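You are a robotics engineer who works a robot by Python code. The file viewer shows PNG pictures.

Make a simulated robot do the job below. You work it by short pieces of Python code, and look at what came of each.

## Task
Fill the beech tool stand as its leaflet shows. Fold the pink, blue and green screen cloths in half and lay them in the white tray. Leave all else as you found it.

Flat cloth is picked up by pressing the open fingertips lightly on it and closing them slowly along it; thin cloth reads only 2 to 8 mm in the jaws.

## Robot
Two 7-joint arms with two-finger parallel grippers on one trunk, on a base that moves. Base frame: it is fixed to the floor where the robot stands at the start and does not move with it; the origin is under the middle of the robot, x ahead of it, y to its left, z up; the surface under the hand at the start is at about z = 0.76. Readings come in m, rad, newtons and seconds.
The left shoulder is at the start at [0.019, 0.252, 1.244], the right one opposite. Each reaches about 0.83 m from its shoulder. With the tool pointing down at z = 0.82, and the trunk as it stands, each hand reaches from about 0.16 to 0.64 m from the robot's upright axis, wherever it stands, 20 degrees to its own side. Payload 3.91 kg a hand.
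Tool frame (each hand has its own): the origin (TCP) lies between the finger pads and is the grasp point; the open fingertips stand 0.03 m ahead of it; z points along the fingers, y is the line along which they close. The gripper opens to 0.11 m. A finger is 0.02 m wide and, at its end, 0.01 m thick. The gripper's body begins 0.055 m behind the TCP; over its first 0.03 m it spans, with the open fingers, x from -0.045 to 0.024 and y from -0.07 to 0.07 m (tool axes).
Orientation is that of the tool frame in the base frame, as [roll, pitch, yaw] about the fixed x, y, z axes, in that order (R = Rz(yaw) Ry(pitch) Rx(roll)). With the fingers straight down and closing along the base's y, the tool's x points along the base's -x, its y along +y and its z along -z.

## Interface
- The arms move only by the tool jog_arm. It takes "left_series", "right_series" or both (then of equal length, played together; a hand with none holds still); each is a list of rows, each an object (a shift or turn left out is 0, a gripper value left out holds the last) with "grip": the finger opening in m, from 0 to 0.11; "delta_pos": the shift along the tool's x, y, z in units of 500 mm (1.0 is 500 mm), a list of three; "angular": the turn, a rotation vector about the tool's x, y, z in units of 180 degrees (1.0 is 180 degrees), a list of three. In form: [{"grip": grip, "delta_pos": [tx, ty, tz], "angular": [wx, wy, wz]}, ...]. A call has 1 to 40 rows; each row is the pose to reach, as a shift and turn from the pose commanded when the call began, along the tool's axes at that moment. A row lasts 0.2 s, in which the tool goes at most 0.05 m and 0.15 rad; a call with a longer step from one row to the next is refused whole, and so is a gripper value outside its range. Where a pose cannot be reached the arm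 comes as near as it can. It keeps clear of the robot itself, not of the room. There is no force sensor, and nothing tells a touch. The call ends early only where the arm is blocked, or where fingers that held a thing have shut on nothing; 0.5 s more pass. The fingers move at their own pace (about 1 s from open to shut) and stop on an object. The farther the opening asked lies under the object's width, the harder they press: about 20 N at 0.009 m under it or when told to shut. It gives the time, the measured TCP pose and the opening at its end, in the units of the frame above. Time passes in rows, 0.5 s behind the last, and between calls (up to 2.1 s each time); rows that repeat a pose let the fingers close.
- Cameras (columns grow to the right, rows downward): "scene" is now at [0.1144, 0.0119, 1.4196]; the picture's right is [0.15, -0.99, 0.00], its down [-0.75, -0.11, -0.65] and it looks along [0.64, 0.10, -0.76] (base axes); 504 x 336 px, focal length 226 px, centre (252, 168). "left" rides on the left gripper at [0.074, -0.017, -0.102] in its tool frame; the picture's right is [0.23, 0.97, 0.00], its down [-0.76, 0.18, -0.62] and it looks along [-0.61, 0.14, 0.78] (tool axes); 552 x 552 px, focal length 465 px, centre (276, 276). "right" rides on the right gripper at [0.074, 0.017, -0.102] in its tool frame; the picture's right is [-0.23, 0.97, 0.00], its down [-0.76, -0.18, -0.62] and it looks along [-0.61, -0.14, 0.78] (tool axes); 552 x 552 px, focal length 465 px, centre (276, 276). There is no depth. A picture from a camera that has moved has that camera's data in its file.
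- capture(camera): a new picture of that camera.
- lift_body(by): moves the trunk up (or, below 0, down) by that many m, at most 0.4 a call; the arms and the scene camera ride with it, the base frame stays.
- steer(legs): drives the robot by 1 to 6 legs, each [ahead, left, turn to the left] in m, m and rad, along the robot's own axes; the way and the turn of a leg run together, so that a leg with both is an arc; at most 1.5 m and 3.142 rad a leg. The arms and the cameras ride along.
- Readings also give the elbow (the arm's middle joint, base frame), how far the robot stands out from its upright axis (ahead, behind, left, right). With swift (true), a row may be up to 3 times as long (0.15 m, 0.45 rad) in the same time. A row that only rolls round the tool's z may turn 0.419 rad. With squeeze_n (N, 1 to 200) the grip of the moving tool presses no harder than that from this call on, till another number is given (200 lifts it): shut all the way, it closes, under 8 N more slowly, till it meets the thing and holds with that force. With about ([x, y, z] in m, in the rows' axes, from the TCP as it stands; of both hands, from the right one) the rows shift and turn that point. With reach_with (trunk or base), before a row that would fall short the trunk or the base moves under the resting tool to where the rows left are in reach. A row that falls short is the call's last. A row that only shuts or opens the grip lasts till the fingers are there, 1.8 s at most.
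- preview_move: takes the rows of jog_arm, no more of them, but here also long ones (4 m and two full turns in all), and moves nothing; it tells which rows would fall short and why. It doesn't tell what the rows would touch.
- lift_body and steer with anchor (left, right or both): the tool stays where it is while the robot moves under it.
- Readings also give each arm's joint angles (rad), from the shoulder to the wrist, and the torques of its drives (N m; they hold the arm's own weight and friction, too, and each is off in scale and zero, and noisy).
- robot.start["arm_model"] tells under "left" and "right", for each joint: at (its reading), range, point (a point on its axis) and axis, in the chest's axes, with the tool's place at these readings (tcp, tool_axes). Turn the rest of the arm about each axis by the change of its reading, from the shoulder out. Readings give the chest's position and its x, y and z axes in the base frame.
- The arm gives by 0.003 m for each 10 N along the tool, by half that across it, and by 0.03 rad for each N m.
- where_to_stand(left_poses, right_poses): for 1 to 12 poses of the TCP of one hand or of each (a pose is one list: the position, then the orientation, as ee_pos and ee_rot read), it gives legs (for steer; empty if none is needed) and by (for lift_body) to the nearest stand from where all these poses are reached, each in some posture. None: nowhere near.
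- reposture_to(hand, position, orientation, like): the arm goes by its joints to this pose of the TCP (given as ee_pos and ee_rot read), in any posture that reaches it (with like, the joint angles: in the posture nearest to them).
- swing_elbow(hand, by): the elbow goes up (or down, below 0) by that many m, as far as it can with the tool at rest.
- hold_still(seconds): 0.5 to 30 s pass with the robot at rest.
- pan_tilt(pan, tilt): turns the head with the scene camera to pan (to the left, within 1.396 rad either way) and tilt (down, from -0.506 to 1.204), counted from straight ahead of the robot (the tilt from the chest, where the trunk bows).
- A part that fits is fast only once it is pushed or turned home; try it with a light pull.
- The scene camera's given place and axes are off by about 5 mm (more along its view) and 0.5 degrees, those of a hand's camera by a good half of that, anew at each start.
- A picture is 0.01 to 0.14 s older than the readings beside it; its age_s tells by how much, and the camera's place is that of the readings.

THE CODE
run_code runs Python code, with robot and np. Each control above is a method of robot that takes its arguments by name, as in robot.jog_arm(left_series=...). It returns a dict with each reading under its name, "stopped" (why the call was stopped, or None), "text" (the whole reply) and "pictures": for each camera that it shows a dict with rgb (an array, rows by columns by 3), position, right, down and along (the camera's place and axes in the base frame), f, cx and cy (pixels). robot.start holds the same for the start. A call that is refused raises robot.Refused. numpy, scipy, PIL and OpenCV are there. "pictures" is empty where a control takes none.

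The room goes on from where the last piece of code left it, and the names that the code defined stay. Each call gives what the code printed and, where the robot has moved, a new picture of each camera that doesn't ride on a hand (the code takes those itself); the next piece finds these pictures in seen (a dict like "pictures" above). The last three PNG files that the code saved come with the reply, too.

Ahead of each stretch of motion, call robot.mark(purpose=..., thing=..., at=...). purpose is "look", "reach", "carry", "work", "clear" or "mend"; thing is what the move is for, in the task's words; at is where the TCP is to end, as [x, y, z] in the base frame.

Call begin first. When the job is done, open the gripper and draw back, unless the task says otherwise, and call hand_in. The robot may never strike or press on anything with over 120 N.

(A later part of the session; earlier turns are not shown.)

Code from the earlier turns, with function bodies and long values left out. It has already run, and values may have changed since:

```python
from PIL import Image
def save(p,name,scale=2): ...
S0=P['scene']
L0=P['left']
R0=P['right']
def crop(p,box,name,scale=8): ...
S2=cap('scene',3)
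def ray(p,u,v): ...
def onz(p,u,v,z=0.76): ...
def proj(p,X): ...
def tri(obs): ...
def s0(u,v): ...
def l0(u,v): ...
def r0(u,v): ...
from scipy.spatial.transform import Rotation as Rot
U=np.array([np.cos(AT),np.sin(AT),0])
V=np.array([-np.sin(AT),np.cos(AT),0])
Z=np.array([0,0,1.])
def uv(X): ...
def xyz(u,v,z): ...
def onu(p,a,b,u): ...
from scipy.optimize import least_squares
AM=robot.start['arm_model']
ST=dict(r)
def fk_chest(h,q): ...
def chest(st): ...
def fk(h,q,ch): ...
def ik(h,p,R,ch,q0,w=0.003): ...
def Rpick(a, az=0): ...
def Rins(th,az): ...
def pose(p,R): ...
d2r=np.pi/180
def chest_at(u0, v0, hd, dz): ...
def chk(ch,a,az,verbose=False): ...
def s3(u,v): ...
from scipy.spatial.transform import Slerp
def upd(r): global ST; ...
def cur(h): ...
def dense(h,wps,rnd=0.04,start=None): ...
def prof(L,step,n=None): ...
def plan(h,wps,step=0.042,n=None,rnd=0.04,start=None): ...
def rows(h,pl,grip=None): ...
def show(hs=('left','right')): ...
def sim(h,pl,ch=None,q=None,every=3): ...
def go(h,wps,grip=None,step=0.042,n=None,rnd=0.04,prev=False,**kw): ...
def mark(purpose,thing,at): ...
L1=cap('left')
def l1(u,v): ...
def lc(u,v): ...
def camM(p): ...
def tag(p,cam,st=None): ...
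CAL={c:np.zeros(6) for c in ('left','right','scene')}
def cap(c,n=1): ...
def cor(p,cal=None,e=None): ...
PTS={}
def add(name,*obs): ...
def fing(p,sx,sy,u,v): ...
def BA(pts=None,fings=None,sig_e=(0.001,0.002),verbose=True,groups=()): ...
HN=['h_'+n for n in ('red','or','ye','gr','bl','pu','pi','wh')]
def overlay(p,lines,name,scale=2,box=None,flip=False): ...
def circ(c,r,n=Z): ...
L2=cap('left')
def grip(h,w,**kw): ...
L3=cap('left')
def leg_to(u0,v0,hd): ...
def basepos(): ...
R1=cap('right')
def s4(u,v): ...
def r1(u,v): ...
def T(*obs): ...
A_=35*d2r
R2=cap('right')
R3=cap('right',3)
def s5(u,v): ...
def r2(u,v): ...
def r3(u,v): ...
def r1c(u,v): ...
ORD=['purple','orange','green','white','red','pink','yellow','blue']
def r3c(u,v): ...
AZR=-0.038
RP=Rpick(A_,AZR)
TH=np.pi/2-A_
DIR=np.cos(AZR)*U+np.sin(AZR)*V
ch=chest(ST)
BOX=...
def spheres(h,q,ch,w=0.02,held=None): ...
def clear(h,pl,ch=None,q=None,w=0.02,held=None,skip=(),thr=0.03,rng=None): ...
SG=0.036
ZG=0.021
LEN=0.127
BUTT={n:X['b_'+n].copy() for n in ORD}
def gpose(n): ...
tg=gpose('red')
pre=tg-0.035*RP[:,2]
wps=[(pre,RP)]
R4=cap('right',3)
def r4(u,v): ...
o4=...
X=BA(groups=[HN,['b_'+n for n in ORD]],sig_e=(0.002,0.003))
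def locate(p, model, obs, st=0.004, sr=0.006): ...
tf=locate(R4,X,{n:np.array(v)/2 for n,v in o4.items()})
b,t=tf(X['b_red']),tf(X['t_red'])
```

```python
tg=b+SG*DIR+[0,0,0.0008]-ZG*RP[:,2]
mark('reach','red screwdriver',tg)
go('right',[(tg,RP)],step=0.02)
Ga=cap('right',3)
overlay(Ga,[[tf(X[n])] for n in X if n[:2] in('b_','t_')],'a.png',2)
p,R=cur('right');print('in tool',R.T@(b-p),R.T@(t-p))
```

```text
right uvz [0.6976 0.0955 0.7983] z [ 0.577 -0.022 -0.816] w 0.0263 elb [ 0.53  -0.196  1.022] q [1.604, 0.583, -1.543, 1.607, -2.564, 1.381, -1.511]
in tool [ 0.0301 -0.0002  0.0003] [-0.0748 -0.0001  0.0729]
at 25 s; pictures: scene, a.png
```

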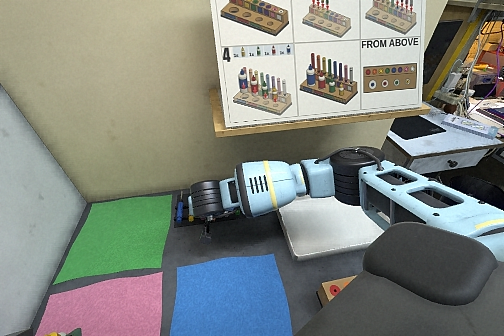

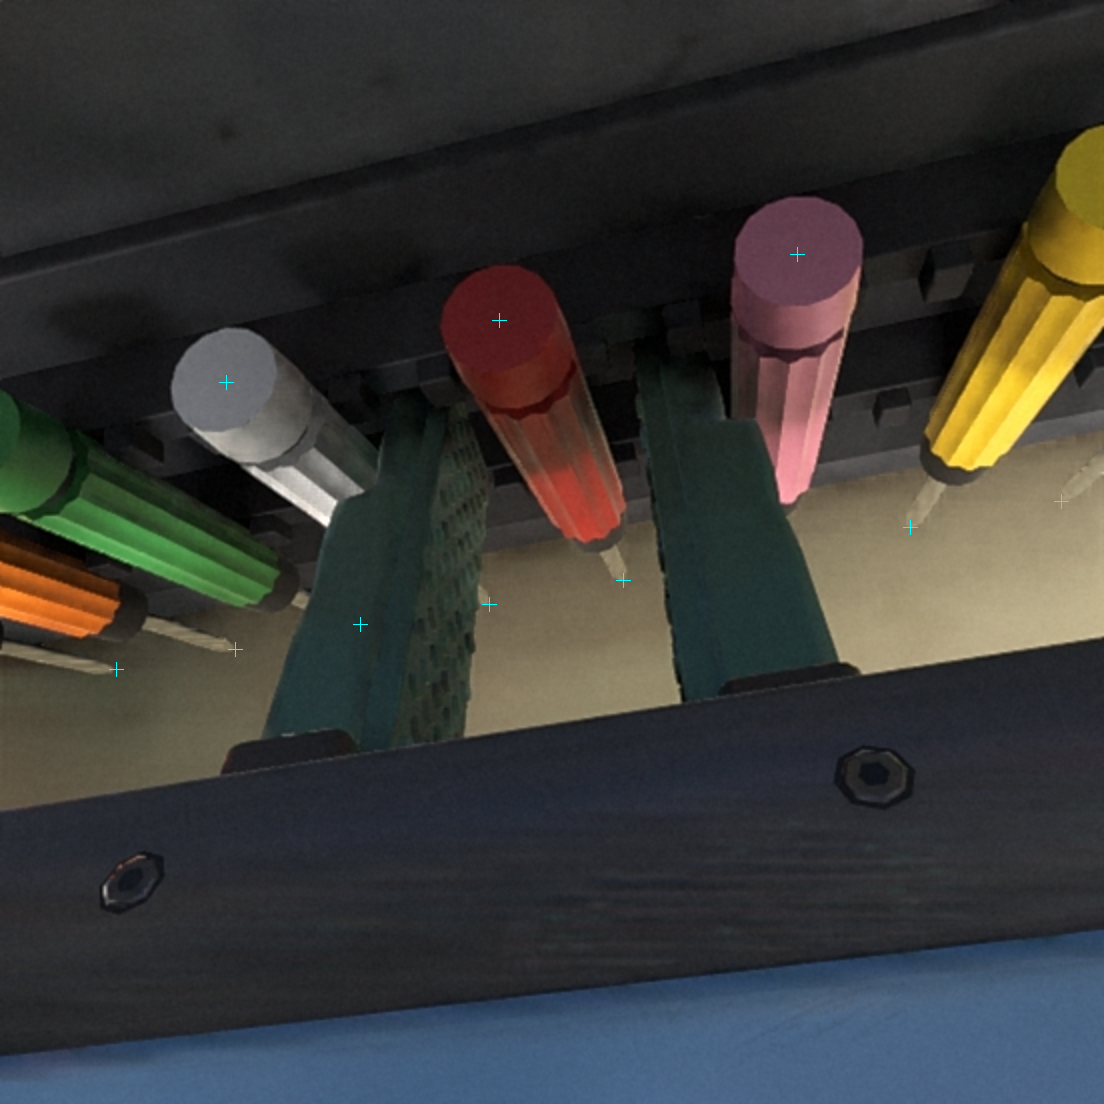

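```python
HB,HT=R.T@(b-p),R.T@(t-p)
grip('right',0.0)
Gb=cap('right',3)
def held_pts(p,HB,HT): return [p['tp']+p['tR']@HB,p['tp']+p['tR']@HT]
def ov_held(p,HB,HT,extra=(),name='a.png',box=(170,90,390,350),scale=4):
    bb,tt=held_pts(p,HB,HT);d=(tt-bb)/np.linalg.norm(tt-bb)
    overlay(p,[[bb],[tt],circ(bb,0.0068,d),circ(bb+0.072*d,0.007,d)]+list(extra),name,scale,box)
ov_held(Gb,HB,HT)
def Rfor(HB,HT,az):
    d=(HT-HB)/np.linalg.norm(HT-HB);R=Rins(TH,az*d2r)
    w=np.cross(R@d,-Z);return Rot.from_rotvec(w).as_matrix()@R
HOLE={n:X[k].copy() for n,k in zip(['red','orange','yellow','green','blue','purple','pink','white'],HN)}
AZI=110
RI=Rfor(HB,HT,AZI);YI=np.r_[RI[:2,1],0];YI/=np.linalg.norm(YI)
def tip_at(X_,R=None): R=RI if R is None else R;return X_-R@HT
def mixR(f): return Slerp([0,1],Rot.from_matrix([RP,RI]))(f).as_matrix()
p,R=cur('right')
e1=tip_at(HOLE['red']+0.085*YI+[0,0,0.03])
wps=[(p+[0,0,0.02]-0.005*U,R),(p+[0,0,0.055]-0.09*U-0.01*V,mixR(0.1)),(xyz(0.53,0.0,0.90),mixR(0.5)),(e1,RI)]
held=[(HB,0.007),(HT,0.002),((HB+HT)/2,0.007)]
pl=plan('right',wps);clear('right',pl,held=held,w=0.014,thr=0.04);sim('right',pl)
print(robot.preview_move(right_series=rows('right',pl))['text'])
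```

```text
right width 0.0134 t 25.3
right rows 19 ikerr 0.0 margin [1.34 0.81 1.04 0.26 0.32 0.4  1.4 ] {('elbow', 'shelf'): (0.022, 1), ('fore', 'shelf'): (0.005, 14), ('fore', 'leaflet'): (0.019, 14), ('tip', 'table'): (0.026, 0), ('held', 'table'): (0.03, 0), ('held', 'tray'): (0.032, 13)}
0 0.0 [ 1.62  0.6  -1.53  1.67 -2.54  1.42 -1.5 ] tcp [0.69  0.094 0.815] elb [ 0.532 -0.202  1.028] wr [0.581 0.098 0.97 ]
3 0.0 [ 1.61  0.71 -1.42  2.   -2.36  1.6  -1.28] tcp [0.602 0.078 0.856] elb [ 0.528 -0.235  1.034] wr [0.521 0.073 1.028]
6 0.0 [ 1.55  0.89 -1.27  2.14 -2.08  1.52 -1.14] tcp [0.566 0.039 0.878] elb [ 0.51  -0.295  1.043] wr [0.527 0.012 1.062]
9 0.0 [ 1.47  1.11 -1.14  2.25 -1.79  1.35 -1.05] tcp [0.531 0.    0.9  ] elb [ 0.476 -0.36   1.062] wr [ 0.53  -0.057  1.081]
12 0.0 [ 1.38  1.37 -1.07  2.25 -1.42  1.12 -1.14] tcp [ 0.515 -0.045  0.918] elb [ 0.426 -0.42   1.098] wr [ 0.545 -0.136  1.082]
15 0.0 [ 1.31  1.62 -1.12  2.22 -0.96  0.95 -1.39] tcp [ 0.5   -0.09   0.936] elb [ 0.372 -0.458  1.144] wr [ 0.549 -0.215  1.071]
18 0.0 [ 1.31  1.76 -1.23  2.18 -0.6   0.93 -1.6 ] tcp [ 0.489 -0.123  0.949] elb [ 0.338 -0.471  1.171] wr [ 0.543 -0.27   1.058]
every row is in reach
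at 25 s; pictures: scene, a.png
```

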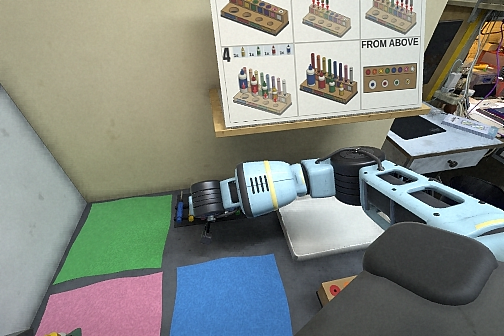

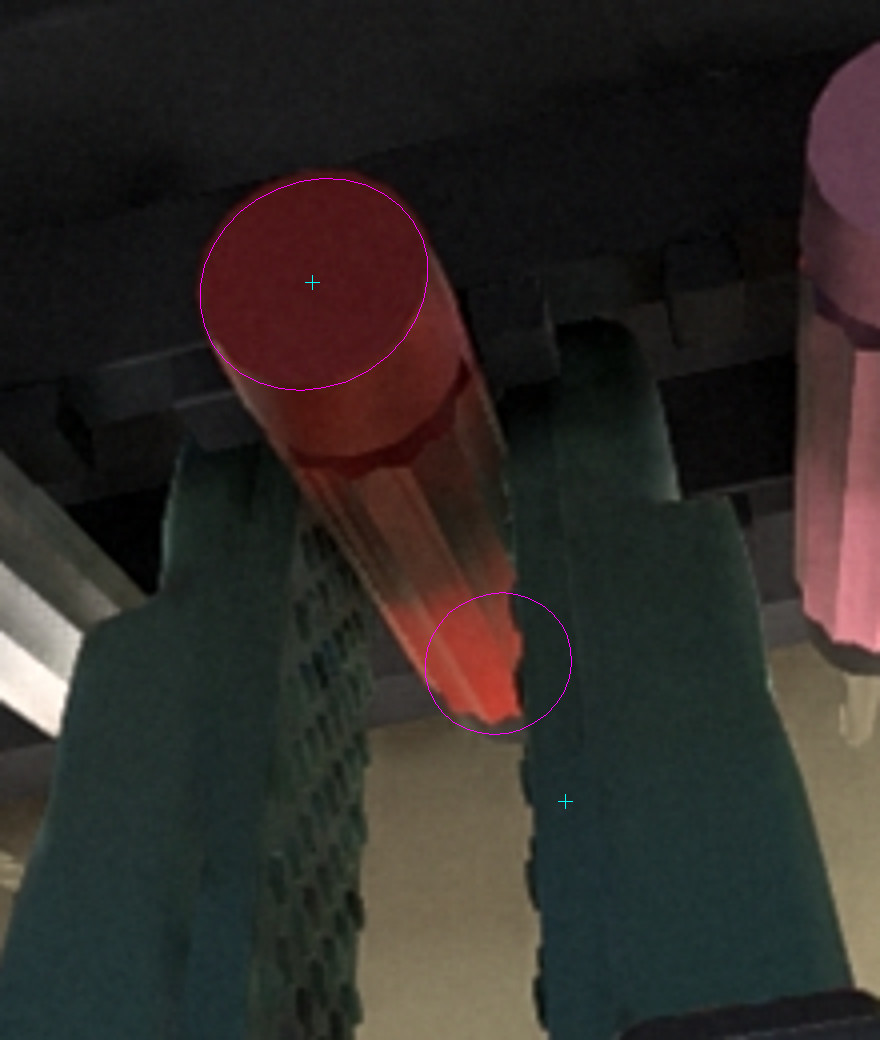

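```python
AZI=106
RI=Rfor(HB,HT,AZI);YI=np.r_[RI[:2,1],0];YI/=np.linalg.norm(YI)
e1=tip_at(HOLE['red']+0.014*YI+[0,0,0.016])
wps=[(p+[0,0,0.02]-0.005*U,R),(p+[0,0,0.05]-0.10*U-0.01*V,mixR(0.1)),(xyz(0.51,0.015,0.89),mixR(0.5)),(e1+[0,0,0.008]+0.035*YI+0.02*V,mixR(0.92)),(e1,RI)]
pl=plan('right',wps);clear('right',pl,held=held,w=0.014,thr=0.04);sim('right',pl)
print(robot.preview_move(right_series=rows('right',pl))['text'])
```

```text
right rows 19 ikerr 0.0 margin [1.35 0.6  1.04 0.14 0.32 0.39 1.24] {('elbow', 'shelf'): (0.024, 1), ('fore', 'shelf'): (0.033, 1), ('tip', 'table'): (0.025, 0), ('held', 'table'): (0.03, 0), ('held', 'standhi'): (0.014, 18), ('held', 'tray'): (0.029, 13)}
0 0.0 [ 1.62  0.6  -1.53  1.67 -2.54  1.43 -1.5 ] tcp [0.689 0.094 0.814] elb [ 0.532 -0.202  1.028] wr [0.58  0.097 0.97 ]
3 0.0 [ 1.59  0.7  -1.43  2.02 -2.39  1.62 -1.25] tcp [0.593 0.08  0.85 ] elb [ 0.527 -0.232  1.029] wr [0.51  0.076 1.021]
6 0.0 [ 1.52  0.86 -1.28  2.17 -2.14  1.54 -1.07] tcp [0.552 0.048 0.87 ] elb [ 0.51  -0.287  1.034] wr [0.51  0.021 1.053]
9 0.0 [ 1.43  1.07 -1.15  2.3  -1.88  1.36 -0.93] tcp [0.512 0.015 0.889] elb [ 0.479 -0.35   1.049] wr [ 0.507 -0.043  1.07 ]
12 0.0 [ 1.33  1.41 -1.08  2.37 -1.52  1.04 -1.01] tcp [ 0.487 -0.042  0.913] elb [ 0.416 -0.428  1.103] wr [ 0.51  -0.136  1.077]
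15 0.0 [ 1.32  1.76 -1.2   2.37 -0.96  0.81 -1.39] tcp [ 0.462 -0.102  0.937] elb [ 0.338 -0.471  1.172] wr [ 0.502 -0.23   1.071]
18 0.0 [ 1.39  1.97 -1.49  2.37 -0.58  0.81 -1.76] tcp [ 0.422 -0.149  0.935] elb [ 0.277 -0.483  1.204] wr [ 0.465 -0.299  1.044]
every row is in reach
at 25 s; pictures: scene
```

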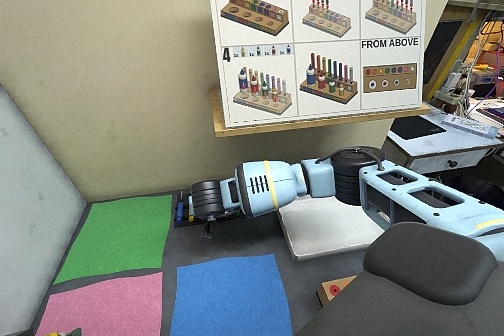

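```python
mark('carry','red screwdriver',tip_at(HOLE['red']-[0,0,0.043]))
go('right',wps)
Ia=cap('right',3)
overlay(Ia,[circ(HOLE[n],0.0105) for n in HOLE]+[[HOLE[n]] for n in HOLE],'b.png',2)
ov_held(Ia,HB,HT,[circ(HOLE['red'],0.0105),[HOLE['red']]])
```

```text
right uvz [ 0.4212 -0.1472  0.9365] z [-0.228  0.79  -0.569] w 0.0133 elb [ 0.286 -0.478  1.22 ] q [1.243, 1.976, -1.382, 2.374, -0.51, 0.771, -1.824]
at 30 s; pictures: scene, b.png, a.png
```

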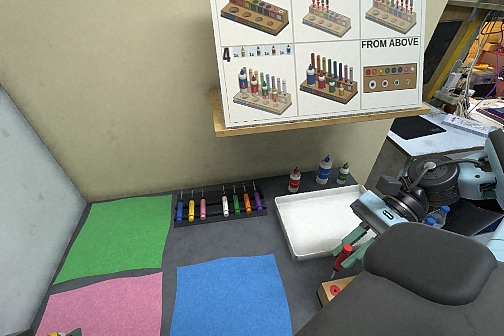

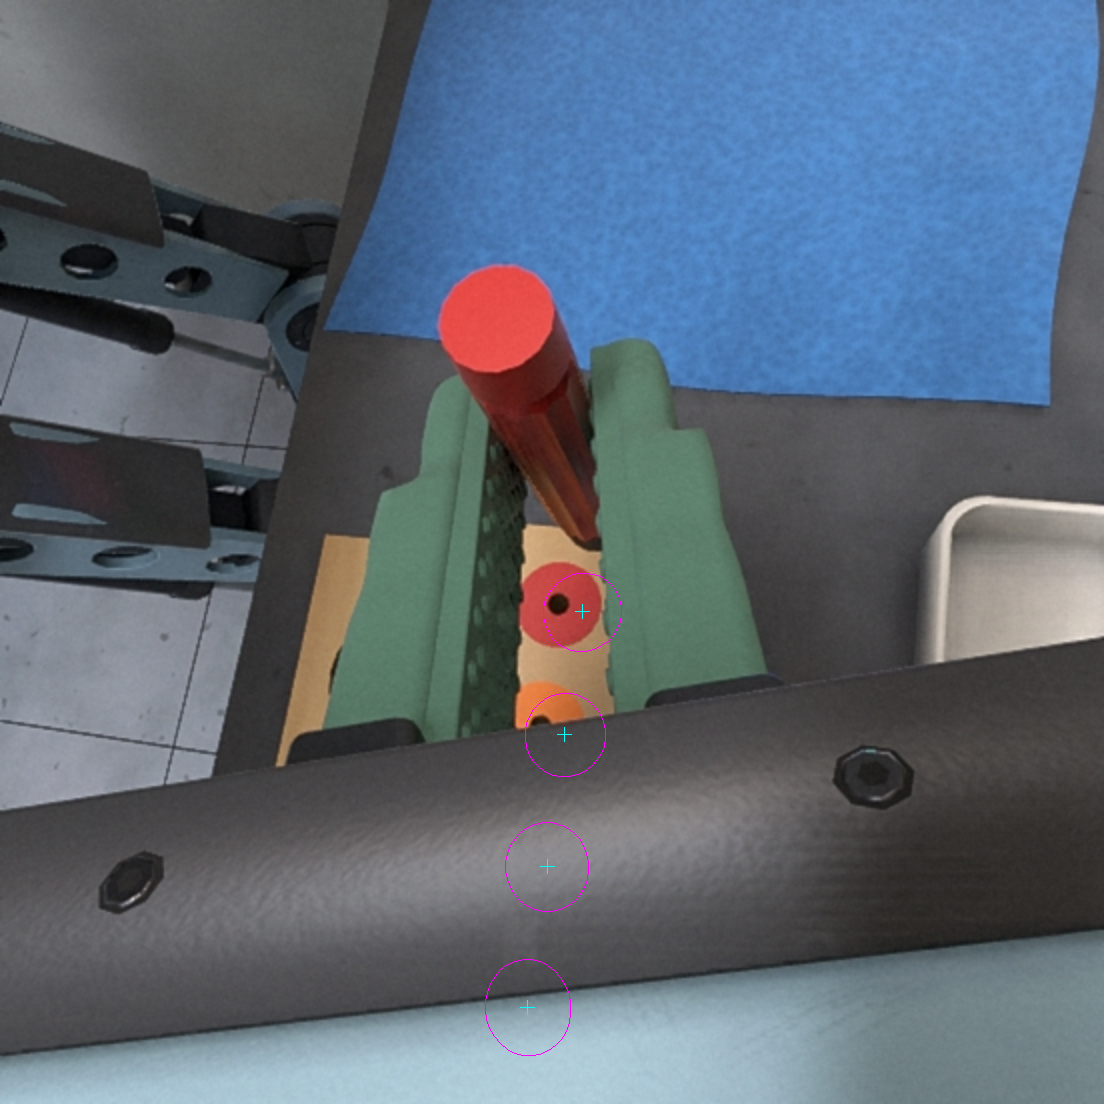

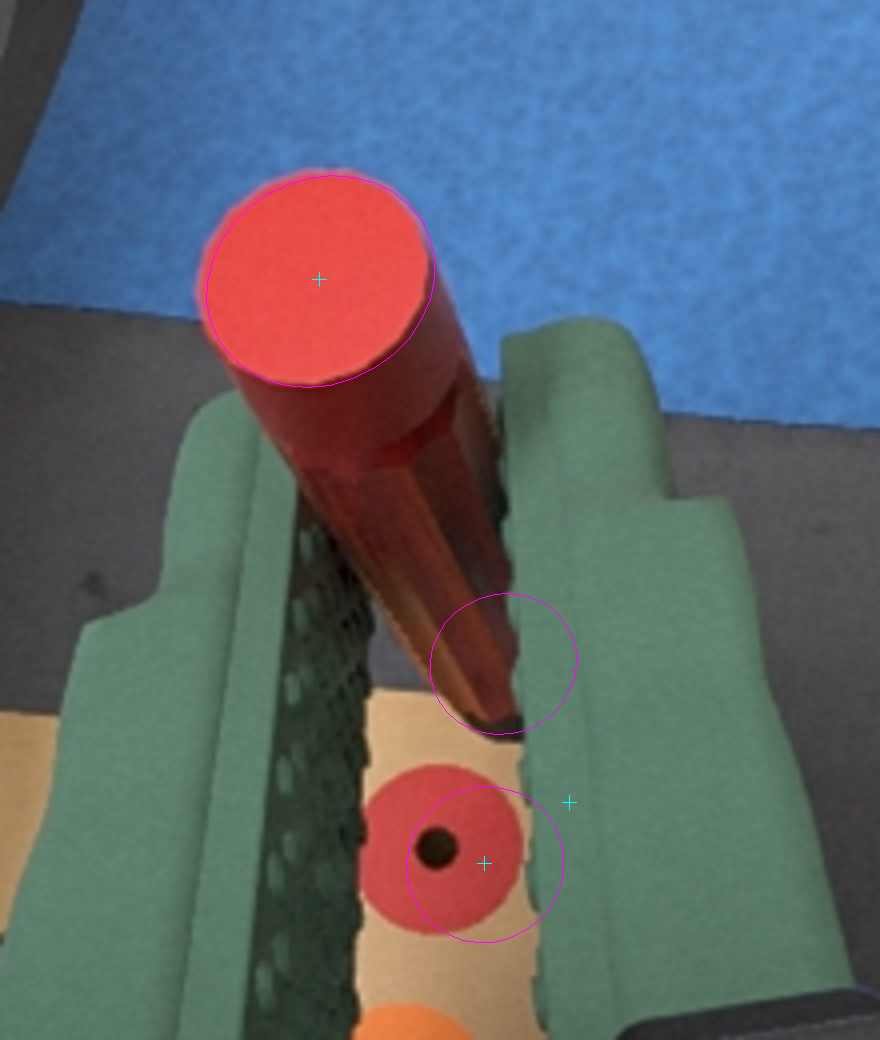

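```python
import cv2
from scipy import ndimage as ndi
def samp(img,u,v): return np.stack([ndi.map_coordinates(img[...,k].astype(float),[v-0.5,u-0.5],order=1,mode='nearest') for k in range(3)],-1)
def fitcirc(p,c,r,span=0.003,n=72,mask=None,minjump=18,it=3,normal=Z,fixr=False):
    # fit a circle lying in the plane through c to the strongest colour edge near it
    pc=cor(p);c=np.array(c,float);a=np.cross(normal,[0.3,0.5,0.1]);a/=np.linalg.norm(a);b=np.cross(normal,a)
    for k in range(it):
        E=[]
        for t in np.linspace(0,2*np.pi,n,endpoint=False):
            rr=np.linspace(r-span,r+span,41);Pp=c+np.outer(rr,a*np.cos(t)+b*np.sin(t));q=np.array([proj(pc,x) for x in Pp])
            if q.min()<1 or q[:,0].max()>2*p['cx']-1 or q[:,1].max()>2*p['cy']-1:continue
            s=ndi.gaussian_filter1d(samp(p['rgb'],q[:,0],q[:,1]),1.5,axis=0)
            if np.linalg.norm(s[3]-s[-4])<minjump:continue
            if mask is not None and not mask(s,q):continue
            g=np.linalg.norm(np.gradient(s,axis=0),axis=1);g=np.maximum(g-0.5*g.max(),0)
            E.append(c+(g@rr/g.sum())*(a*np.cos(t)+b*np.sin(t)))
        E=np.array(E)
        if len(E)<6: return None
        s=least_squares(lambda x:np.linalg.norm(E-c-x[0]*a-x[1]*b,axis=1)-(r if fixr else x[2]),[0,0,r],loss='cauchy',f_scale=0.00015,x_scale=0.001)
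        c=c+s.x[0]*a+s.x[1]*b;r=r if fixr else s.x[2];span=max(span*0.7,0.0012)
    return c,r,len(E),np.median(abs(s.fun))
ZH=0.8164
wood=lambda s,q:s[-1,0]>s[-1,1]>s[-1,2] and s[-1,0]>120
rr=[]
for n,k in zip(HOLE,HN):
    o=PTS[k][1];c=onz(cor(R0),o[1],o[2],ZH);f1=fitcirc(R0,c,0.0113,mask=wood);f2=fitcirc(R0,c,0.003,span=0.0015)
    print(n,uv(f1[0]),round(f1[1],5),f1[2:],uv(f2[0]),round(f2[1],5));rr.append(f1)
    PTS[k][1]=(R0,*proj(cor(R0),f1[0]))
c=onz(cor(Ia),170+437/4,90+849/4,ZH);f1=fitcirc(Ia,c,0.0113,mask=wood);print(uv(f1[0]),f1[1:]);f2=fitcirc(Ia,c,0.003,span=0.0015);print(uv(f2[0]),f2[1:])
c=onz(cor(Ia),541/2,727/2,ZH);f3=fitcirc(Ia,c,f1[1],mask=wood,fixr=True);print(uv(f3[0]),f3[1:],np.linalg.norm(f3[0]-f1[0]))
for S in (S0,S2):
    cs=[]
    for n in HOLE:
        f=fitcirc(S,HOLE[n],0.0113,span=0.005,it=2);cs.append(uv(f[0]))
    print(np.array(cs).T)
print(uv(cor(Ia)['position']),uv(cor(R0)['position']))
```

```text
red [ 0.4016 -0.1363  0.8164] 0.01147 (72, np.float64(6.648966730038886e-05)) [ 0.4017 -0.1363  0.8164] 0.00283
orange [ 0.4015 -0.1685  0.8164] 0.01154 (72, np.float64(6.37434572352269e-05)) [ 0.4016 -0.1685  0.8164] 0.00281
yellow [ 0.4016 -0.2008  0.8164] 0.01161 (71, np.float64(6.353631045927927e-05)) [ 0.4015 -0.2007  0.8164] 0.00276
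green [ 0.4014 -0.2329  0.8164] 0.01151 (72, np.float64(6.782631806831647e-05)) [ 0.4015 -0.233   0.8164] 0.00279
blue [ 0.4013 -0.2652  0.8164] 0.01152 (72, np.float64(5.5408272604854335e-05)) [ 0.4014 -0.2653  0.8164] 0.00275
purple [ 0.4012 -0.2975  0.8164] 0.01158 (72, np.float64(8.625812643127308e-05)) [ 0.4012 -0.2976  0.8164] 0.00269
pink [ 0.4012 -0.3301  0.8164] 0.01156 (72, np.float64(8.213148311658584e-05)) [ 0.4012 -0.33    0.8164] 0.00265
white [ 0.4011 -0.3625  0.8164] 0.01169 (50, np.float64(6.883934329159416e-05)) [ 0.4011 -0.3623  0.8164] 0.00262
[ 0.3967 -0.1345  0.8164] (np.float64(0.011584786423306091), 50, np.float64(6.006939035791206e-05))
[ 0.3967 -0.1345  0.8164] (np.float64(0.0028573918835481213), 72, np.float64(3.18022552842558e-05))
[ 0.3966 -0.1669  0.8164] (np.float64(0.011584786423306091), 22, np.float64(3.1817782422209444e-05)) 0.03242472304761597
[[ 0.4042  0.4036  0.4041  0.4035  0.4037  0.4032  0.4033  0.4029]
 [-0.1356 -0.1676 -0.2004 -0.2324 -0.2645 -0.2968 -0.3289 -0.361 ]
 [ 0.8165  0.8165  0.8164  0.8165  0.8164  0.8164  0.8164  0.8164]]
[[ 0.4043  0.4042  0.404   0.4037  0.4037  0.4038  0.4035  0.4034]
 [-0.1351 -0.1669 -0.1992 -0.2318 -0.2639 -0.2963 -0.3284 -0.3608]
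 [ 0.8165  0.8165  0.8164  0.8165  0.8164  0.8164  0.8164  0.8164]]
[ 0.448  -0.1816  1.0545] [ 0.3275 -0.1325  1.0943]
at 30 s; pictures: none, as the robot has not moved
```

```python
# camera-frame handling: fixed nominal mount, so that reading noise does not enter
def mount(p):
    pc=cor(p);return p['tR'].T@(pc['position']-p['tp']),p['tR'].T@camM(pc)
ms=[mount(p) for p in (R0,R1,R2,R3,R4,Ga,Gb,Ia)]
print(np.array([m[0] for m in ms]))
MT={'right':(np.mean([m[0] for m in ms],0),Rot.from_matrix([m[1] for m in ms]).mean().as_matrix())}
ms=[mount(p) for p in (L0,L1,L2,L3)];MT['left']=(np.mean([m[0] for m in ms],0),Rot.from_matrix([m[1] for m in ms]).mean().as_matrix())
def intool(p):
    # the picture with its camera given in the tool frame
    o,M=MT[p['cam']];q=dict(p);q.update(position=o,right=M[:,0],down=M[:,1],along=M[:,2],cam='fixed');return q
CAL['fixed']=np.zeros(6)
def w2t(p,Xw):
    # a point fitted in this picture's world frame -> tool frame
    pc=cor(p);o,M=MT[p['cam']];return o+M@(camM(pc).T@(np.array(Xw)-pc['position']))
HB,HT=w2t(Ga,b),w2t(Ga,t);print(HB,HT)
d=(HT-HB)/np.linalg.norm(HT-HB)
for P_ in (Ga,Gb,Ia):
    f=fitcirc(intool(P_),HB,0.007,span=0.0012,normal=d,minjump=10);print(f)
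def sil(P_,HB,HT,side=-1,ss=(0.018,0.03,0.04,0.05,0.06,0.068)):
    pc=intool(P_);d=(HT-HB)/np.linalg.norm(HT-HB);n=np.cross(d,pc['position']-HB);n/=np.linalg.norm(n);n*=np.sign(n[1])*side;out=[]
    for s in ss:
        rr=np.linspace(0.0055,0.0088,45);acc=0
        for ds in (-0.002,-0.001,0,0.001,0.002):
            q=np.array([proj(pc,HB+(s+ds)*d+r_*n) for r_ in rr]);im=samp(P_['rgb'],q[:,0],q[:,1]);acc=acc+im
        g=np.linalg.norm(np.gradient(ndi.gaussian_filter1d(acc,1.5,axis=0),axis=0),axis=1);g=np.maximum(g-0.6*g.max(),0);out.append(g@rr/g.sum())
    return np.array(out)*1000
for P_ in (Ga,Gb,Ia):print(sil(P_,HB,HT).round(2))
print(sil(Ga,HB,HT,1).round(2))
im=np.hstack([np.array(Image.fromarray(P_['rgb'][200:300,240:330]).resize((720,800),Image.BICUBIC)) for P_ in (Ga,Ia)]);Image.fromarray(im).save('a.png')
print((proj(intool(Ga),HT)-[240,200])*8)
```

```text
[[ 0.0744  0.0159 -0.0999]
 [ 0.075   0.0162 -0.1002]
 [ 0.0739  0.0158 -0.1004]
 [ 0.0743  0.0161 -0.1005]
 [ 0.0741  0.0159 -0.1005]
 [ 0.0743  0.0159 -0.1004]
 [ 0.0743  0.0163 -0.1004]
 [ 0.074   0.016  -0.1005]]
[ 0.0301 -0.0001  0.0003] [-0.0747  0.      0.073 ]
(array([ 0.0303, -0.0002,  0.0007]), np.float64(0.006917914823403607), 63, np.float64(6.232356454605095e-05))
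(array([ 0.0304, -0.0004,  0.0007]), np.float64(0.006884525109258217), 69, np.float64(5.1974525772557206e-05))
(array([ 0.0304, -0.0004,  0.0007]), np.float64(0.00687362607451837), 72, np.float64(2.7741111771093212e-05))
[7.25 7.34 7.38 7.39 7.39 7.36]
[7.39 7.12 7.18 7.13 7.17 7.07]
[7.26 7.5  7.22 7.63 6.42 6.82]
[7.06 7.2  7.26 7.23 7.17 7.1 ]
[575.9473 723.1758]
at 30 s; pictures: a.png
```

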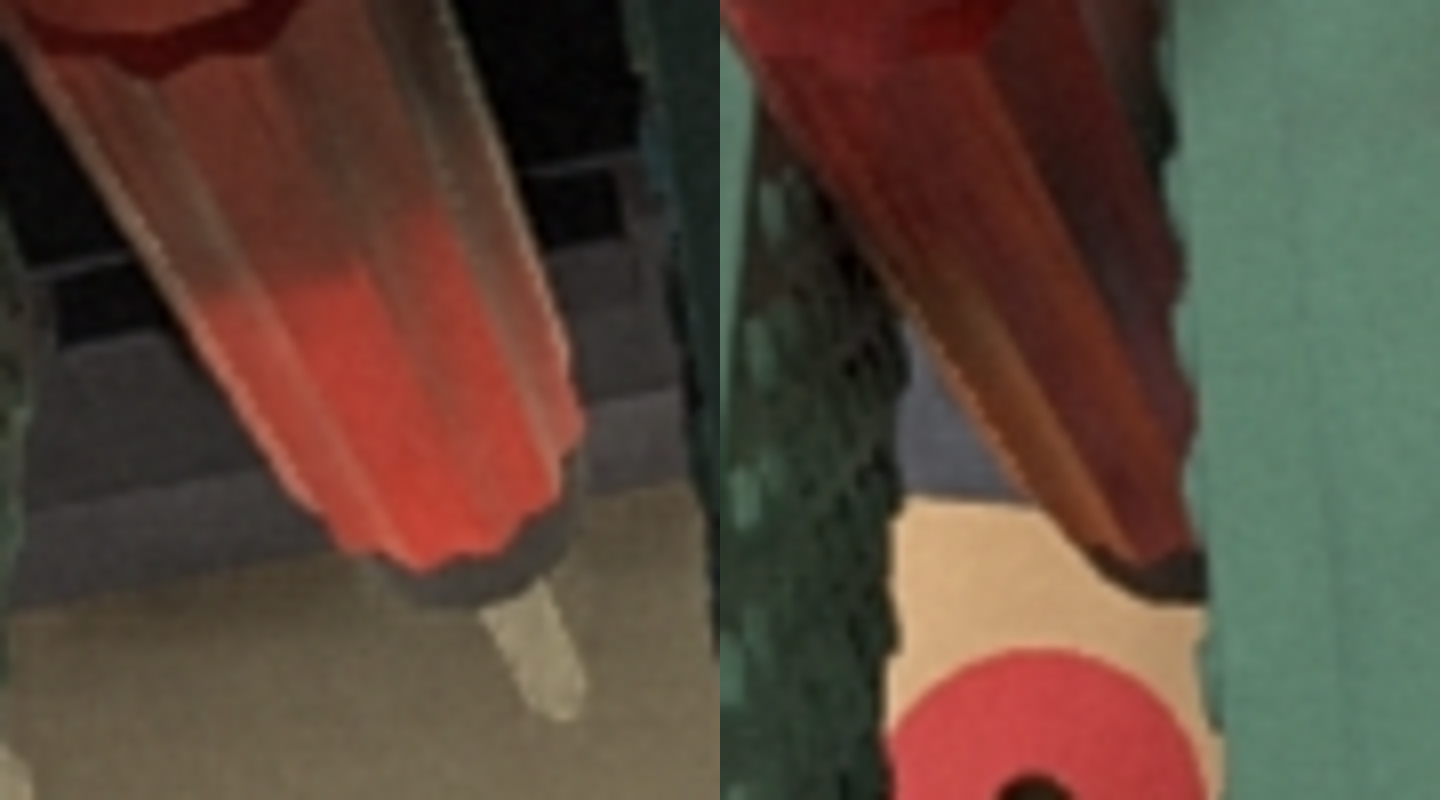

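```python
HB=np.array([0.0304,-0.0004,0.0005]);HT=np.array([-0.0745,-0.0001,0.073])
RR=0.01150;ZH=0.8178
def ringmask(col):
    return lambda s,q:s[-1,0]>s[-1,1]>s[-1,2] and s[-1,0]>110 and s[-1,0]-s[-1,2]>25 and np.linalg.norm(s[2]/np.linalg.norm(s[2])-col/np.linalg.norm(col))<0.12
def hole_first(P_,uvpx):
    global RCOL
    c=onz(cor(P_),uvpx[0],uvpx[1],ZH);f2=fitcirc(P_,c,0.0028,span=0.0015)
    q=proj(cor(P_),f2[0]+0.006*V);RCOL=samp(P_['rgb'],np.array([q[0]]),np.array([q[1]]))[0]
    f1=fitcirc(P_,f2[0],RR,mask=ringmask(RCOL));print('ring',uv(f1[0]),f1[1:3],'hole',uv(f2[0]),f2[1:3])
    return P_['tp']+P_['tR']@w2t(P_,(f1[0]+f2[0])/2)
def hole_check(P_,Hw):
    f1=fitcirc(P_,Hw,RR,mask=ringmask(RCOL),fixr=True,n=144,span=0.0025)
    Hn=P_['tp']+P_['tR']@w2t(P_,f1[0]);tip=P_['tp']+P_['tR']@HT
    print('arc pts',f1[2],'res',round(f1[3],5),'hole-tip (u,v,z) mm',(uv(Hn-tip)*1000).round(2),'axis',uv(P_['tR']@(HT-HB))/LEN)
    return Hn
Hw=hole_first(Ia,(170+437/4,90+849/4))
RI=Rfor(HB,HT,AZI)
go('right',[(tip_at(Hw+[0,0,0.004]),RI)],n=3)
Ib=cap('right',3);Hn=hole_check(Ib,Hw)
def ov_ins(P_,Hn,name='a.png'):
    Ht=P_['tR'].T@(Hn-P_['tp']);n=P_['tR'].T@Z;d=(HT-HB)/np.linalg.norm(HT-HB)
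    overlay(intool(P_),[circ(Ht,RR,n),circ(Ht,0.0028,n),[HT],[HB],circ(HB,0.0069,d),circ(HB+0.072*d,0.0071,d)],name,3,(190,110,380,370))
ov_ins(Ib,Hn)
```

```text
ring [ 0.397  -0.1348  0.8178] (np.float64(0.011517565048601165), 51) hole [ 0.397  -0.1348  0.8178] (np.float64(0.00284057476121505), 72)
right uvz [ 0.4031 -0.151   0.9244] z [-0.228  0.79  -0.569] w 0.0133 elb [ 0.281 -0.478  1.223] q [1.234, 1.995, -1.456, 2.403, -0.513, 0.733, -1.894]
arc pts 41 res 6e-05 hole-tip (u,v,z) mm [-0.5  -0.16 -3.78] axis [ 0.0006 -0.0009 -1.0041]
at 31 s; pictures: scene, a.png
```

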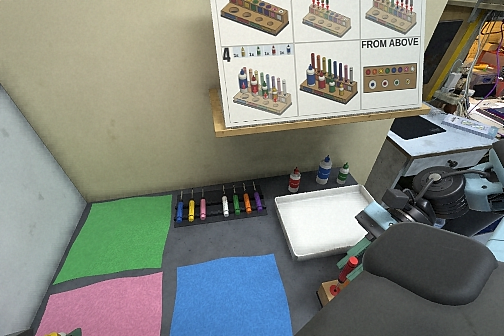

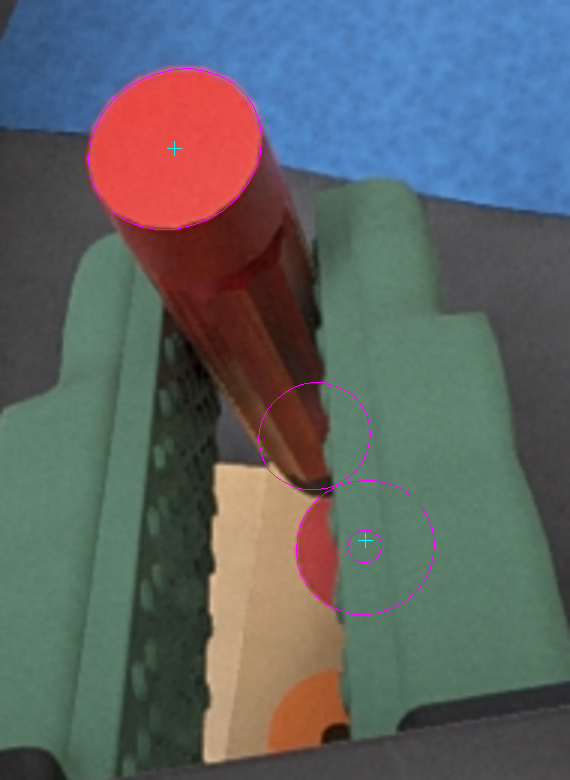

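```python
def buttcheck(P_):
    d=(HT-HB)/np.linalg.norm(HT-HB);f=fitcirc(intool(P_),HB,0.0069,span=0.0015,normal=d,minjump=10)
    print('butt shift mm',((f[0]-HB)*1000).round(2),'r',round(f[1]*1000,2),f[2]);return f
go('right',[(tip_at(Hn+[0,0,-0.007]),RI)],n=3)
Ic=cap('right',2);buttcheck(Ib);buttcheck(Ic);Hc=hole_check(Ic,Hn);print(ST['right_joint torques'])
ov_ins(Ic,Hc)
```

```text
right uvz [ 0.4023 -0.1513  0.914 ] z [-0.228  0.79  -0.569] w 0.0133 elb [ 0.286 -0.478  1.218] q [1.225, 1.974, -1.482, 2.389, -0.52, 0.714, -1.918]
butt shift mm [ 0.06 -0.02  0.09] r 6.88 72
butt shift mm [ 0.06 -0.03  0.08] r 6.87 72
arc pts 38 res 5e-05 hole-tip (u,v,z) mm [0.39 0.44 6.85] axis [ 0.0006 -0.0009 -1.0041]
[0.27, 15.07, 6.59, 4.89, 0.95, 0.19, 0.01]
at 31 s; pictures: scene, a.png
```

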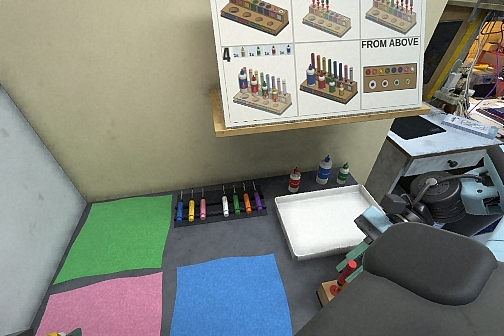

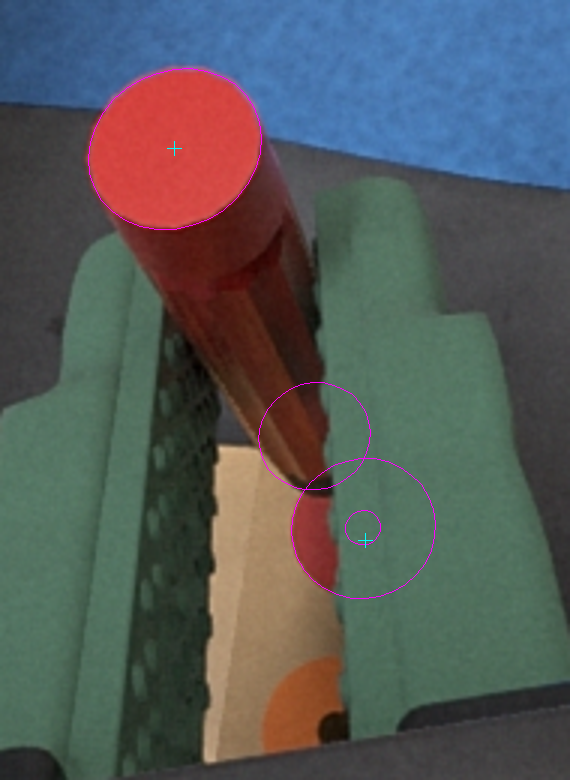

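```python
Hm=(Hn+Hc)/2
go('right',[(tip_at(Hm+[0,0,-0.040]),RI)],step=0.012)
Id=cap('right',2);buttcheck(Id);Hd=hole_check(Id,Hc);print(ST['right_joint torques'])
ov_ins(Id,Hd)
```

```text
right uvz [ 0.403  -0.1512  0.8805] z [-0.226  0.79  -0.569] w 0.0133 elb [ 0.305 -0.478  1.199] q [1.204, 1.892, -1.553, 2.335, -0.529, 0.658, -1.988]
butt shift mm [ 0.08 -0.02  0.11] r 6.88 72
arc pts 22 res 5e-05 hole-tip (u,v,z) mm [-0.27  0.69 40.61] axis [ 0.0017 -0.0006 -1.0041]
[0.71, 15.66, 6.31, 5.43, 0.85, 0.1, 0.06]
at 33 s; pictures: scene, a.png
```

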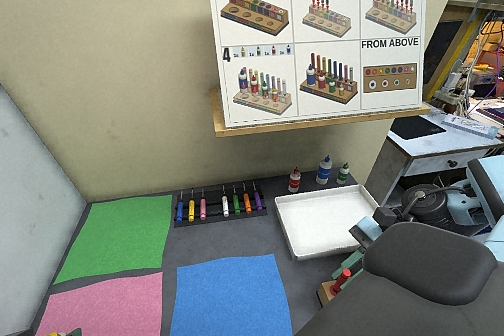

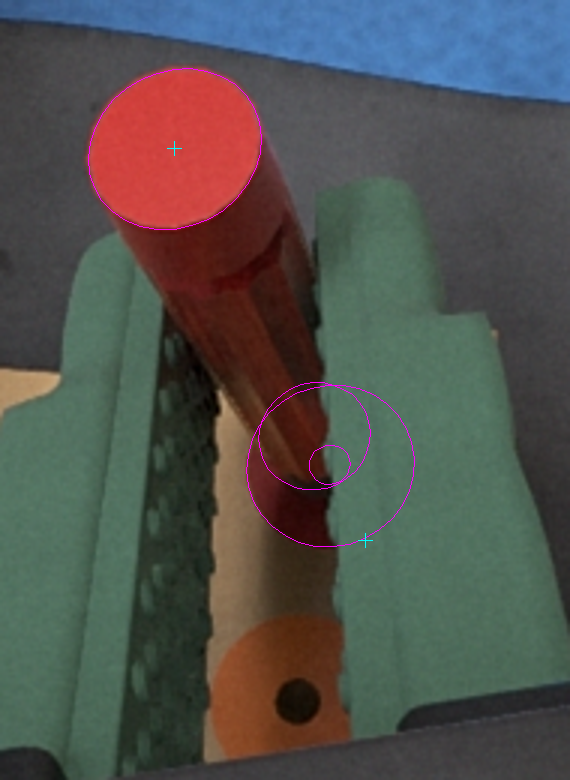

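```python
mark('clear','red screwdriver',cur('right')[0]-0.04*RI[:,2])
grip('right',0.026)
Ie=cap('right',2);ov_ins(Ie,Hd)
def omask(s,q): return s[-1,0]>s[-1,1]>s[-1,2]
f=fitcirc(Id,onz(cor(Id),190+298/3,110+701/3,ZH),0.0028,span=0.0015);print('orange hole',uv(f[0]),f[1:])
f=fitcirc(Id,f[0],RR,minjump=10);print('orange ring',uv(f[0]),f[1:])
HOFF=Hm-HOLE['red'];print(uv(HOFF))
def placed(n):
    c=uv(HOLE[n]+HOFF);BOX['sd_'+n]=([c[0]-0.009,c[1]-0.009,0.81],[c[0]+0.009,c[1]+0.009,0.906])
placed('red')
tf0=tf
def prepose(n): return tf0(X['b_'+n])+SG*DIR+[0,0,0.0008]-(ZG+0.035)*RP[:,2]
def back_path(n):
    p,R=cur('right');pre=prepose(n);a=p-0.042*R[:,2];vm=0.5*(uv(p)[1]+uv(pre)[1])+0.02
    return [(a,R),(a+0.045*YI+0.02*V+[0,0,0.018],mixR(0.92)),(xyz(0.515,vm,0.90),mixR(0.5)),(pre+[0,0,0.025]-0.075*U,mixR(0.08)),(pre,RP)]
wps=back_path('orange');pl=plan('right',wps,rnd=0.03);clear('right',pl,w=0.026,thr=0.035,rng=(2,0));sim('right',pl)
```

```text
right width 0.0263 t 33.2
orange hole [ 0.3973 -0.1662  0.8178] (np.float64(0.0029834740565484047), 72, np.float64(3.624080584170553e-05))
orange ring [ 0.3978 -0.1674  0.8178] (np.float64(0.012753400113405283), 40, np.float64(0.00015732198434177235))
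[-0.0059  0.0018  0.0015]
right rows 20 ikerr 0.0 margin [1.5  0.59 1.02 0.15 0.27 0.42 0.99] {('tip', 'sd_red'): (0.014, 2), ('finger', 'sd_red'): (0.024, 2)}
0 0.0 [ 1.22  1.94 -1.55  2.32 -0.5   0.73 -2.01] tcp [ 0.407 -0.167  0.891] elb [ 0.292 -0.479  1.209] wr [ 0.45  -0.317  1.   ]
3 0.0 [ 1.2   1.85 -1.22  2.3  -0.8   0.8  -1.65] tcp [ 0.463 -0.141  0.92 ] elb [ 0.32  -0.474  1.197] wr [ 0.503 -0.27   1.053]
6 0.0 [ 1.22  1.63 -1.05  2.35 -1.34  0.93 -1.28] tcp [ 0.488 -0.101  0.91 ] elb [ 0.369 -0.459  1.149] wr [ 0.513 -0.197  1.073]
9 0.0 [ 1.31  1.36 -1.03  2.36 -1.73  1.23 -1.11] tcp [ 0.514 -0.061  0.9  ] elb [ 0.426 -0.419  1.091] wr [ 0.512 -0.122  1.08 ]
12 0.0 [ 1.38  1.15 -1.12  2.31 -2.05  1.45 -1.19] tcp [ 0.549 -0.037  0.88 ] elb [ 0.463 -0.373  1.056] wr [ 0.511 -0.068  1.064]
15 0.0 [ 1.43  1.   -1.25  2.23 -2.36  1.57 -1.33] tcp [ 0.585 -0.015  0.86 ] elb [ 0.487 -0.33   1.034] wr [ 0.508 -0.022  1.033]
18 0.0 [ 1.46  0.91 -1.36  2.   -2.57  1.47 -1.55] tcp [ 0.659 -0.006  0.832] elb [ 0.498 -0.305  1.026] wr [ 0.553 -0.003  0.99 ]
19 0.0 [ 1.47  0.9  -1.37  1.95 -2.59  1.44 -1.58] tcp [ 0.674 -0.006  0.827] elb [ 0.5   -0.301  1.025] wr [ 0.565 -0.002  0.983]
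at 34 s; pictures: scene, a.png
```

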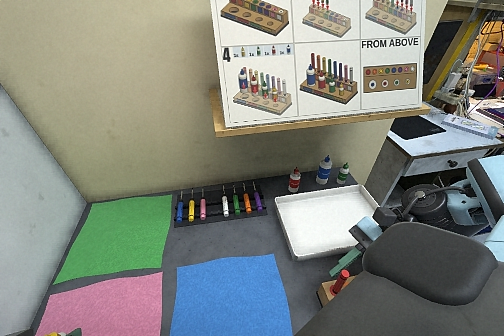

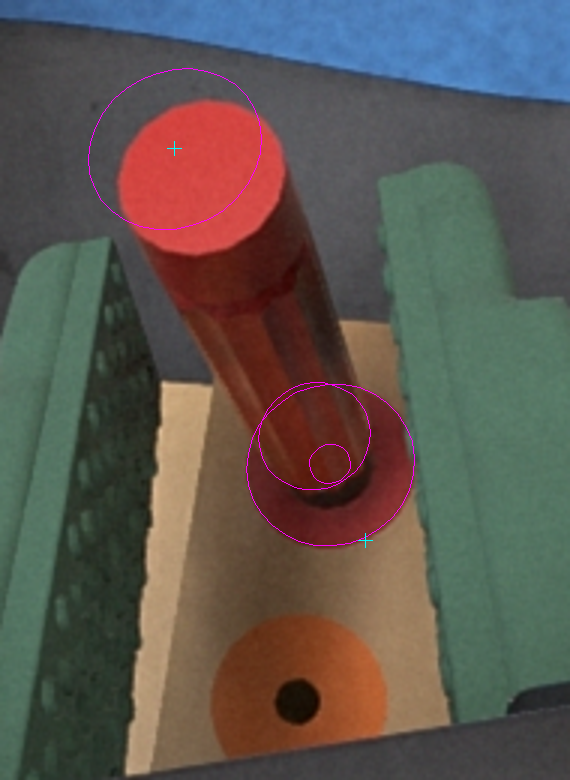

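```python
LEFT=[n for n in ORD if n!='red']
def findbutts(P_,names,tfp):
    o={}
    for n in names:
        c=tfp(X['b_'+n]);q=proj(cor(P_),c)
        if not(30<q[0]<522 and 30<q[1]<330):continue
        f=fitcirc(P_,c,0.0069,span=0.0028,normal=DIR,minjump=10,it=4)
        if f and f[2]>40 and f[3]<0.00015 and abs(f[1]-0.0069)<0.0005:o[n]=f
        print(n,None if not f else (uv(f[0]-c)*1000).round(1),None if not f else (round(f[1]*1000,2),f[2],round(f[3]*1000,3)))
    return o
def approach(n):
    global Pp,tfn,tg
    mark('reach',n+' screwdriver',prepose(n)+0.035*RP[:,2])
    go('right',back_path(n),rnd=0.03)
    Pp=cap('right',2);o=findbutts(Pp,LEFT,tf0)
    tfn=locate(Pp,{k:tf0(X['b_'+k]) for k in o},{k:proj(cor(Pp),o[k][0]) for k in o},st=0.002,sr=0.003)
    b=tfn(tf0(X['b_'+n]));tg=b+SG*DIR+[0,0,0.0008]-ZG*RP[:,2]
    overlay(Pp,[[tfn(tf0(X[k]))] for k in X if k[:2] in('b_','t_') and k[2:] in LEFT],'a.png',1.5,(0,0,552,400))
approach('orange')
```

```text
right uvz [ 0.6732 -0.0065  0.8266] z [ 0.571 -0.028 -0.82 ] w 0.0263 elb [ 0.497 -0.3    1.016] q [1.421, 0.89, -1.306, 1.944, -2.608, 1.464, -1.611]
purple [ 0.   0.2 -1.3] (np.float64(6.91), 72, np.float64(0.097))
orange [ 0.   0.8 -0.8] (np.float64(6.89), 71, np.float64(0.068))
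green [ 0.   1.1 -1. ] (np.float64(6.92), 72, np.float64(0.058))
white [ 0.1  1.5 -0.7] (np.float64(6.89), 72, np.float64(0.056))
locate [-0.0013  0.0009  0.0001] [ 0.0019 -0.     -0.002 ] rms px 0.3513545839318311
at 39 s; pictures: scene, a.png
```

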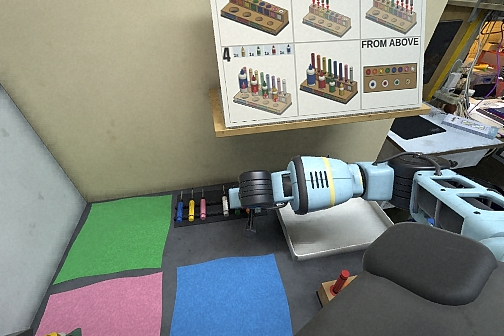

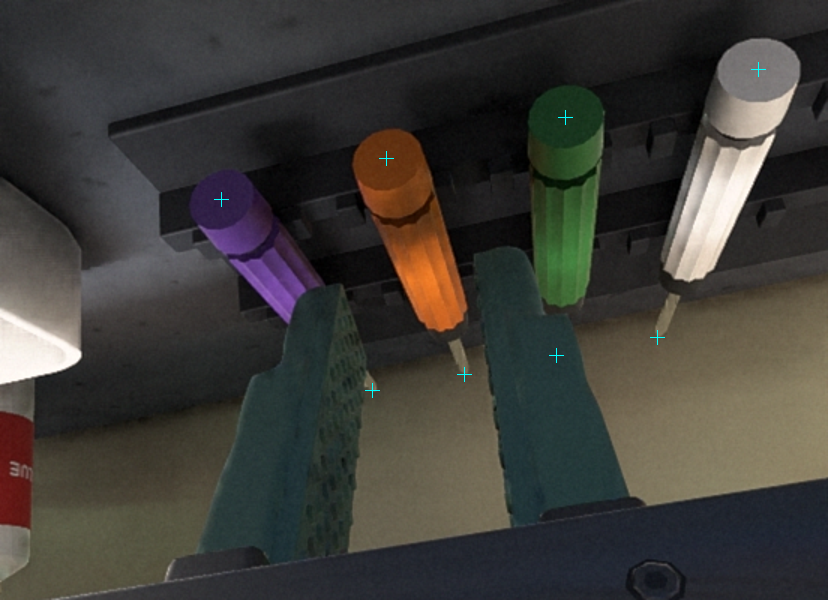

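```python
HB0,HT0=HB.copy(),HT.copy();GaRef=Ga;TIP0=np.array([240+568/8,200+718/8])
def butt3d(P_,HBg,d,span=0.0025):
    pc=intool(P_);f=fitcirc(pc,HBg,0.0069,span=span,normal=d,minjump=10,it=4)
    return pc['position']+(f[0]-pc['position'])*0.0069/f[1],f
def tipmatch(P_,guess):
    sc=8;g=lambda p:cv2.resize(p['rgb'].astype(np.float32).mean(2),None,fx=sc,fy=sc,interpolation=cv2.INTER_CUBIC)
    a,b_=g(GaRef),g(P_);x,y=(TIP0*sc).astype(int);tm=a[y-9*sc:y+4*sc,x-10*sc:x+6*sc]
    gx,gy=(guess*sc).astype(int);m=6*sc;win=b_[gy-9*sc-m:gy+4*sc+m,gx-10*sc-m:gx+6*sc+m]
    r_=cv2.matchTemplate(win,tm,cv2.TM_CCOEFF_NORMED);_,mx,_,loc=cv2.minMaxLoc(r_)
    return (np.array([gx,gy])+np.array(loc)-m)/sc,mx
def grasp(n):
    global Ga,Gb,HB,HT,RI
    go('right',[(tg,RP)],step=0.02)
    Ga=cap('right',3);d=(HT0-HB0)/np.linalg.norm(HT0-HB0)
    hb,f=butt3d(Ga,HB0,d);print('butt',hb,f[1:])
    px,sc=tipmatch(Ga,proj(intool(Ga),hb+0.1275*d));o,dr=ray(intool(Ga),*px)
    k=(hb-o)@dr;ht=o+dr*(k+np.sqrt(0.1275**2-(np.sum((hb-o)**2)-k*k)));print('tip',ht,px,sc,'model',hb+0.1275*d)
    grip('right',0.0)
    Gb=cap('right',3);hb2,f=butt3d(Gb,hb,d,0.0015);print('butt after',hb2,f[1:])
    HB=hb2;HT=ht+(hb2-hb);HT[1]=HB[1]+HT0[1]-HB0[1];print('HB',HB,'HT',HT);RI=Rfor(HB,HT,AZI)
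    overlay(intool(Ga),[[hb],[ht],circ(hb,0.0069,d)],'t1.png',3,(200,110,360,320))
    overlay(intool(Gb),[[HB],[HT],circ(HB,0.0069,d),circ(HB+0.072*(HT-HB)/0.1275,0.0071,d)],'t2.png',3,(200,110,360,320))
    Image.fromarray(np.hstack([np.array(Image.open('t1.png')),np.array(Image.open('t2.png'))])).save('a.png')
    import os;os.remove('t1.png');os.remove('t2.png')
grasp('orange')
def carry_path(n,end):
    p,R=cur('right');e1=tip_at(end);vm=0.5*(uv(p)[1]+uv(e1)[1])+0.04
    return [(p+[0,0,0.02]-0.005*U,R),(p+[0,0,0.05]-0.10*U-0.01*V,mixR(0.1)),(xyz(0.515,vm,0.895),mixR(0.5)),(e1+[0,0,0.018]+0.055*YI+0.02*V,mixR(0.92)),(e1+[0,0,0.008]+0.012*YI,RI),(e1,RI)]
HW={n:HOLE[n]+HOFF for n in HOLE};HW['orange']=xyz(0.3971,-0.1666,ZH)
wps=carry_path('orange',HW['orange']+[0,0,0.005])
held=[(HB+f*(HT-HB),r_) for f,r_ in ((0,.007),(.2,.007),(.4,.007),(.6,.007),(.8,.002),(1,.002))]
clear('right',plan('right',wps,rnd=0.03),held=held,w=0.014,thr=0.03);
```

```text
right uvz [ 0.6928 -0.0073  0.7988] z [ 0.572 -0.015 -0.82 ] w 0.0263 elb [ 0.495 -0.295  1.007] q [1.395, 0.867, -1.318, 1.836, -2.635, 1.363, -1.635]
butt [0.0304 0.0012 0.0015] (np.float64(0.006858174813127974), 63, np.float64(3.9721378423395425e-05))
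tip [-0.0748  0.0009  0.0736] [313.75  289.375] 0.9664434194564819 model [-0.0745  0.0015  0.074 ]
right width 0.0125 t 40.4
butt after [ 0.0299 -0.0003  0.0013] (np.float64(0.006879039298991745), 69, np.float64(6.128086024350093e-05))
HB [ 0.0299 -0.0003  0.0013] HT [-0.0753 -0.      0.0734]
right rows 20 ikerr 0.0 margin [1.56 0.5  0.99 0.15 0.25 0.43 1.05] {('tip', 'table'): (0.026, 0), ('tip', 'sd_red'): (0.013, 19), ('held', 'standhi'): (0.005, 19), ('held', 'tray'): (0.019, 9), ('held', 'sd_red'): (0.012, 18)}
at 40 s; pictures: scene, a.png
```

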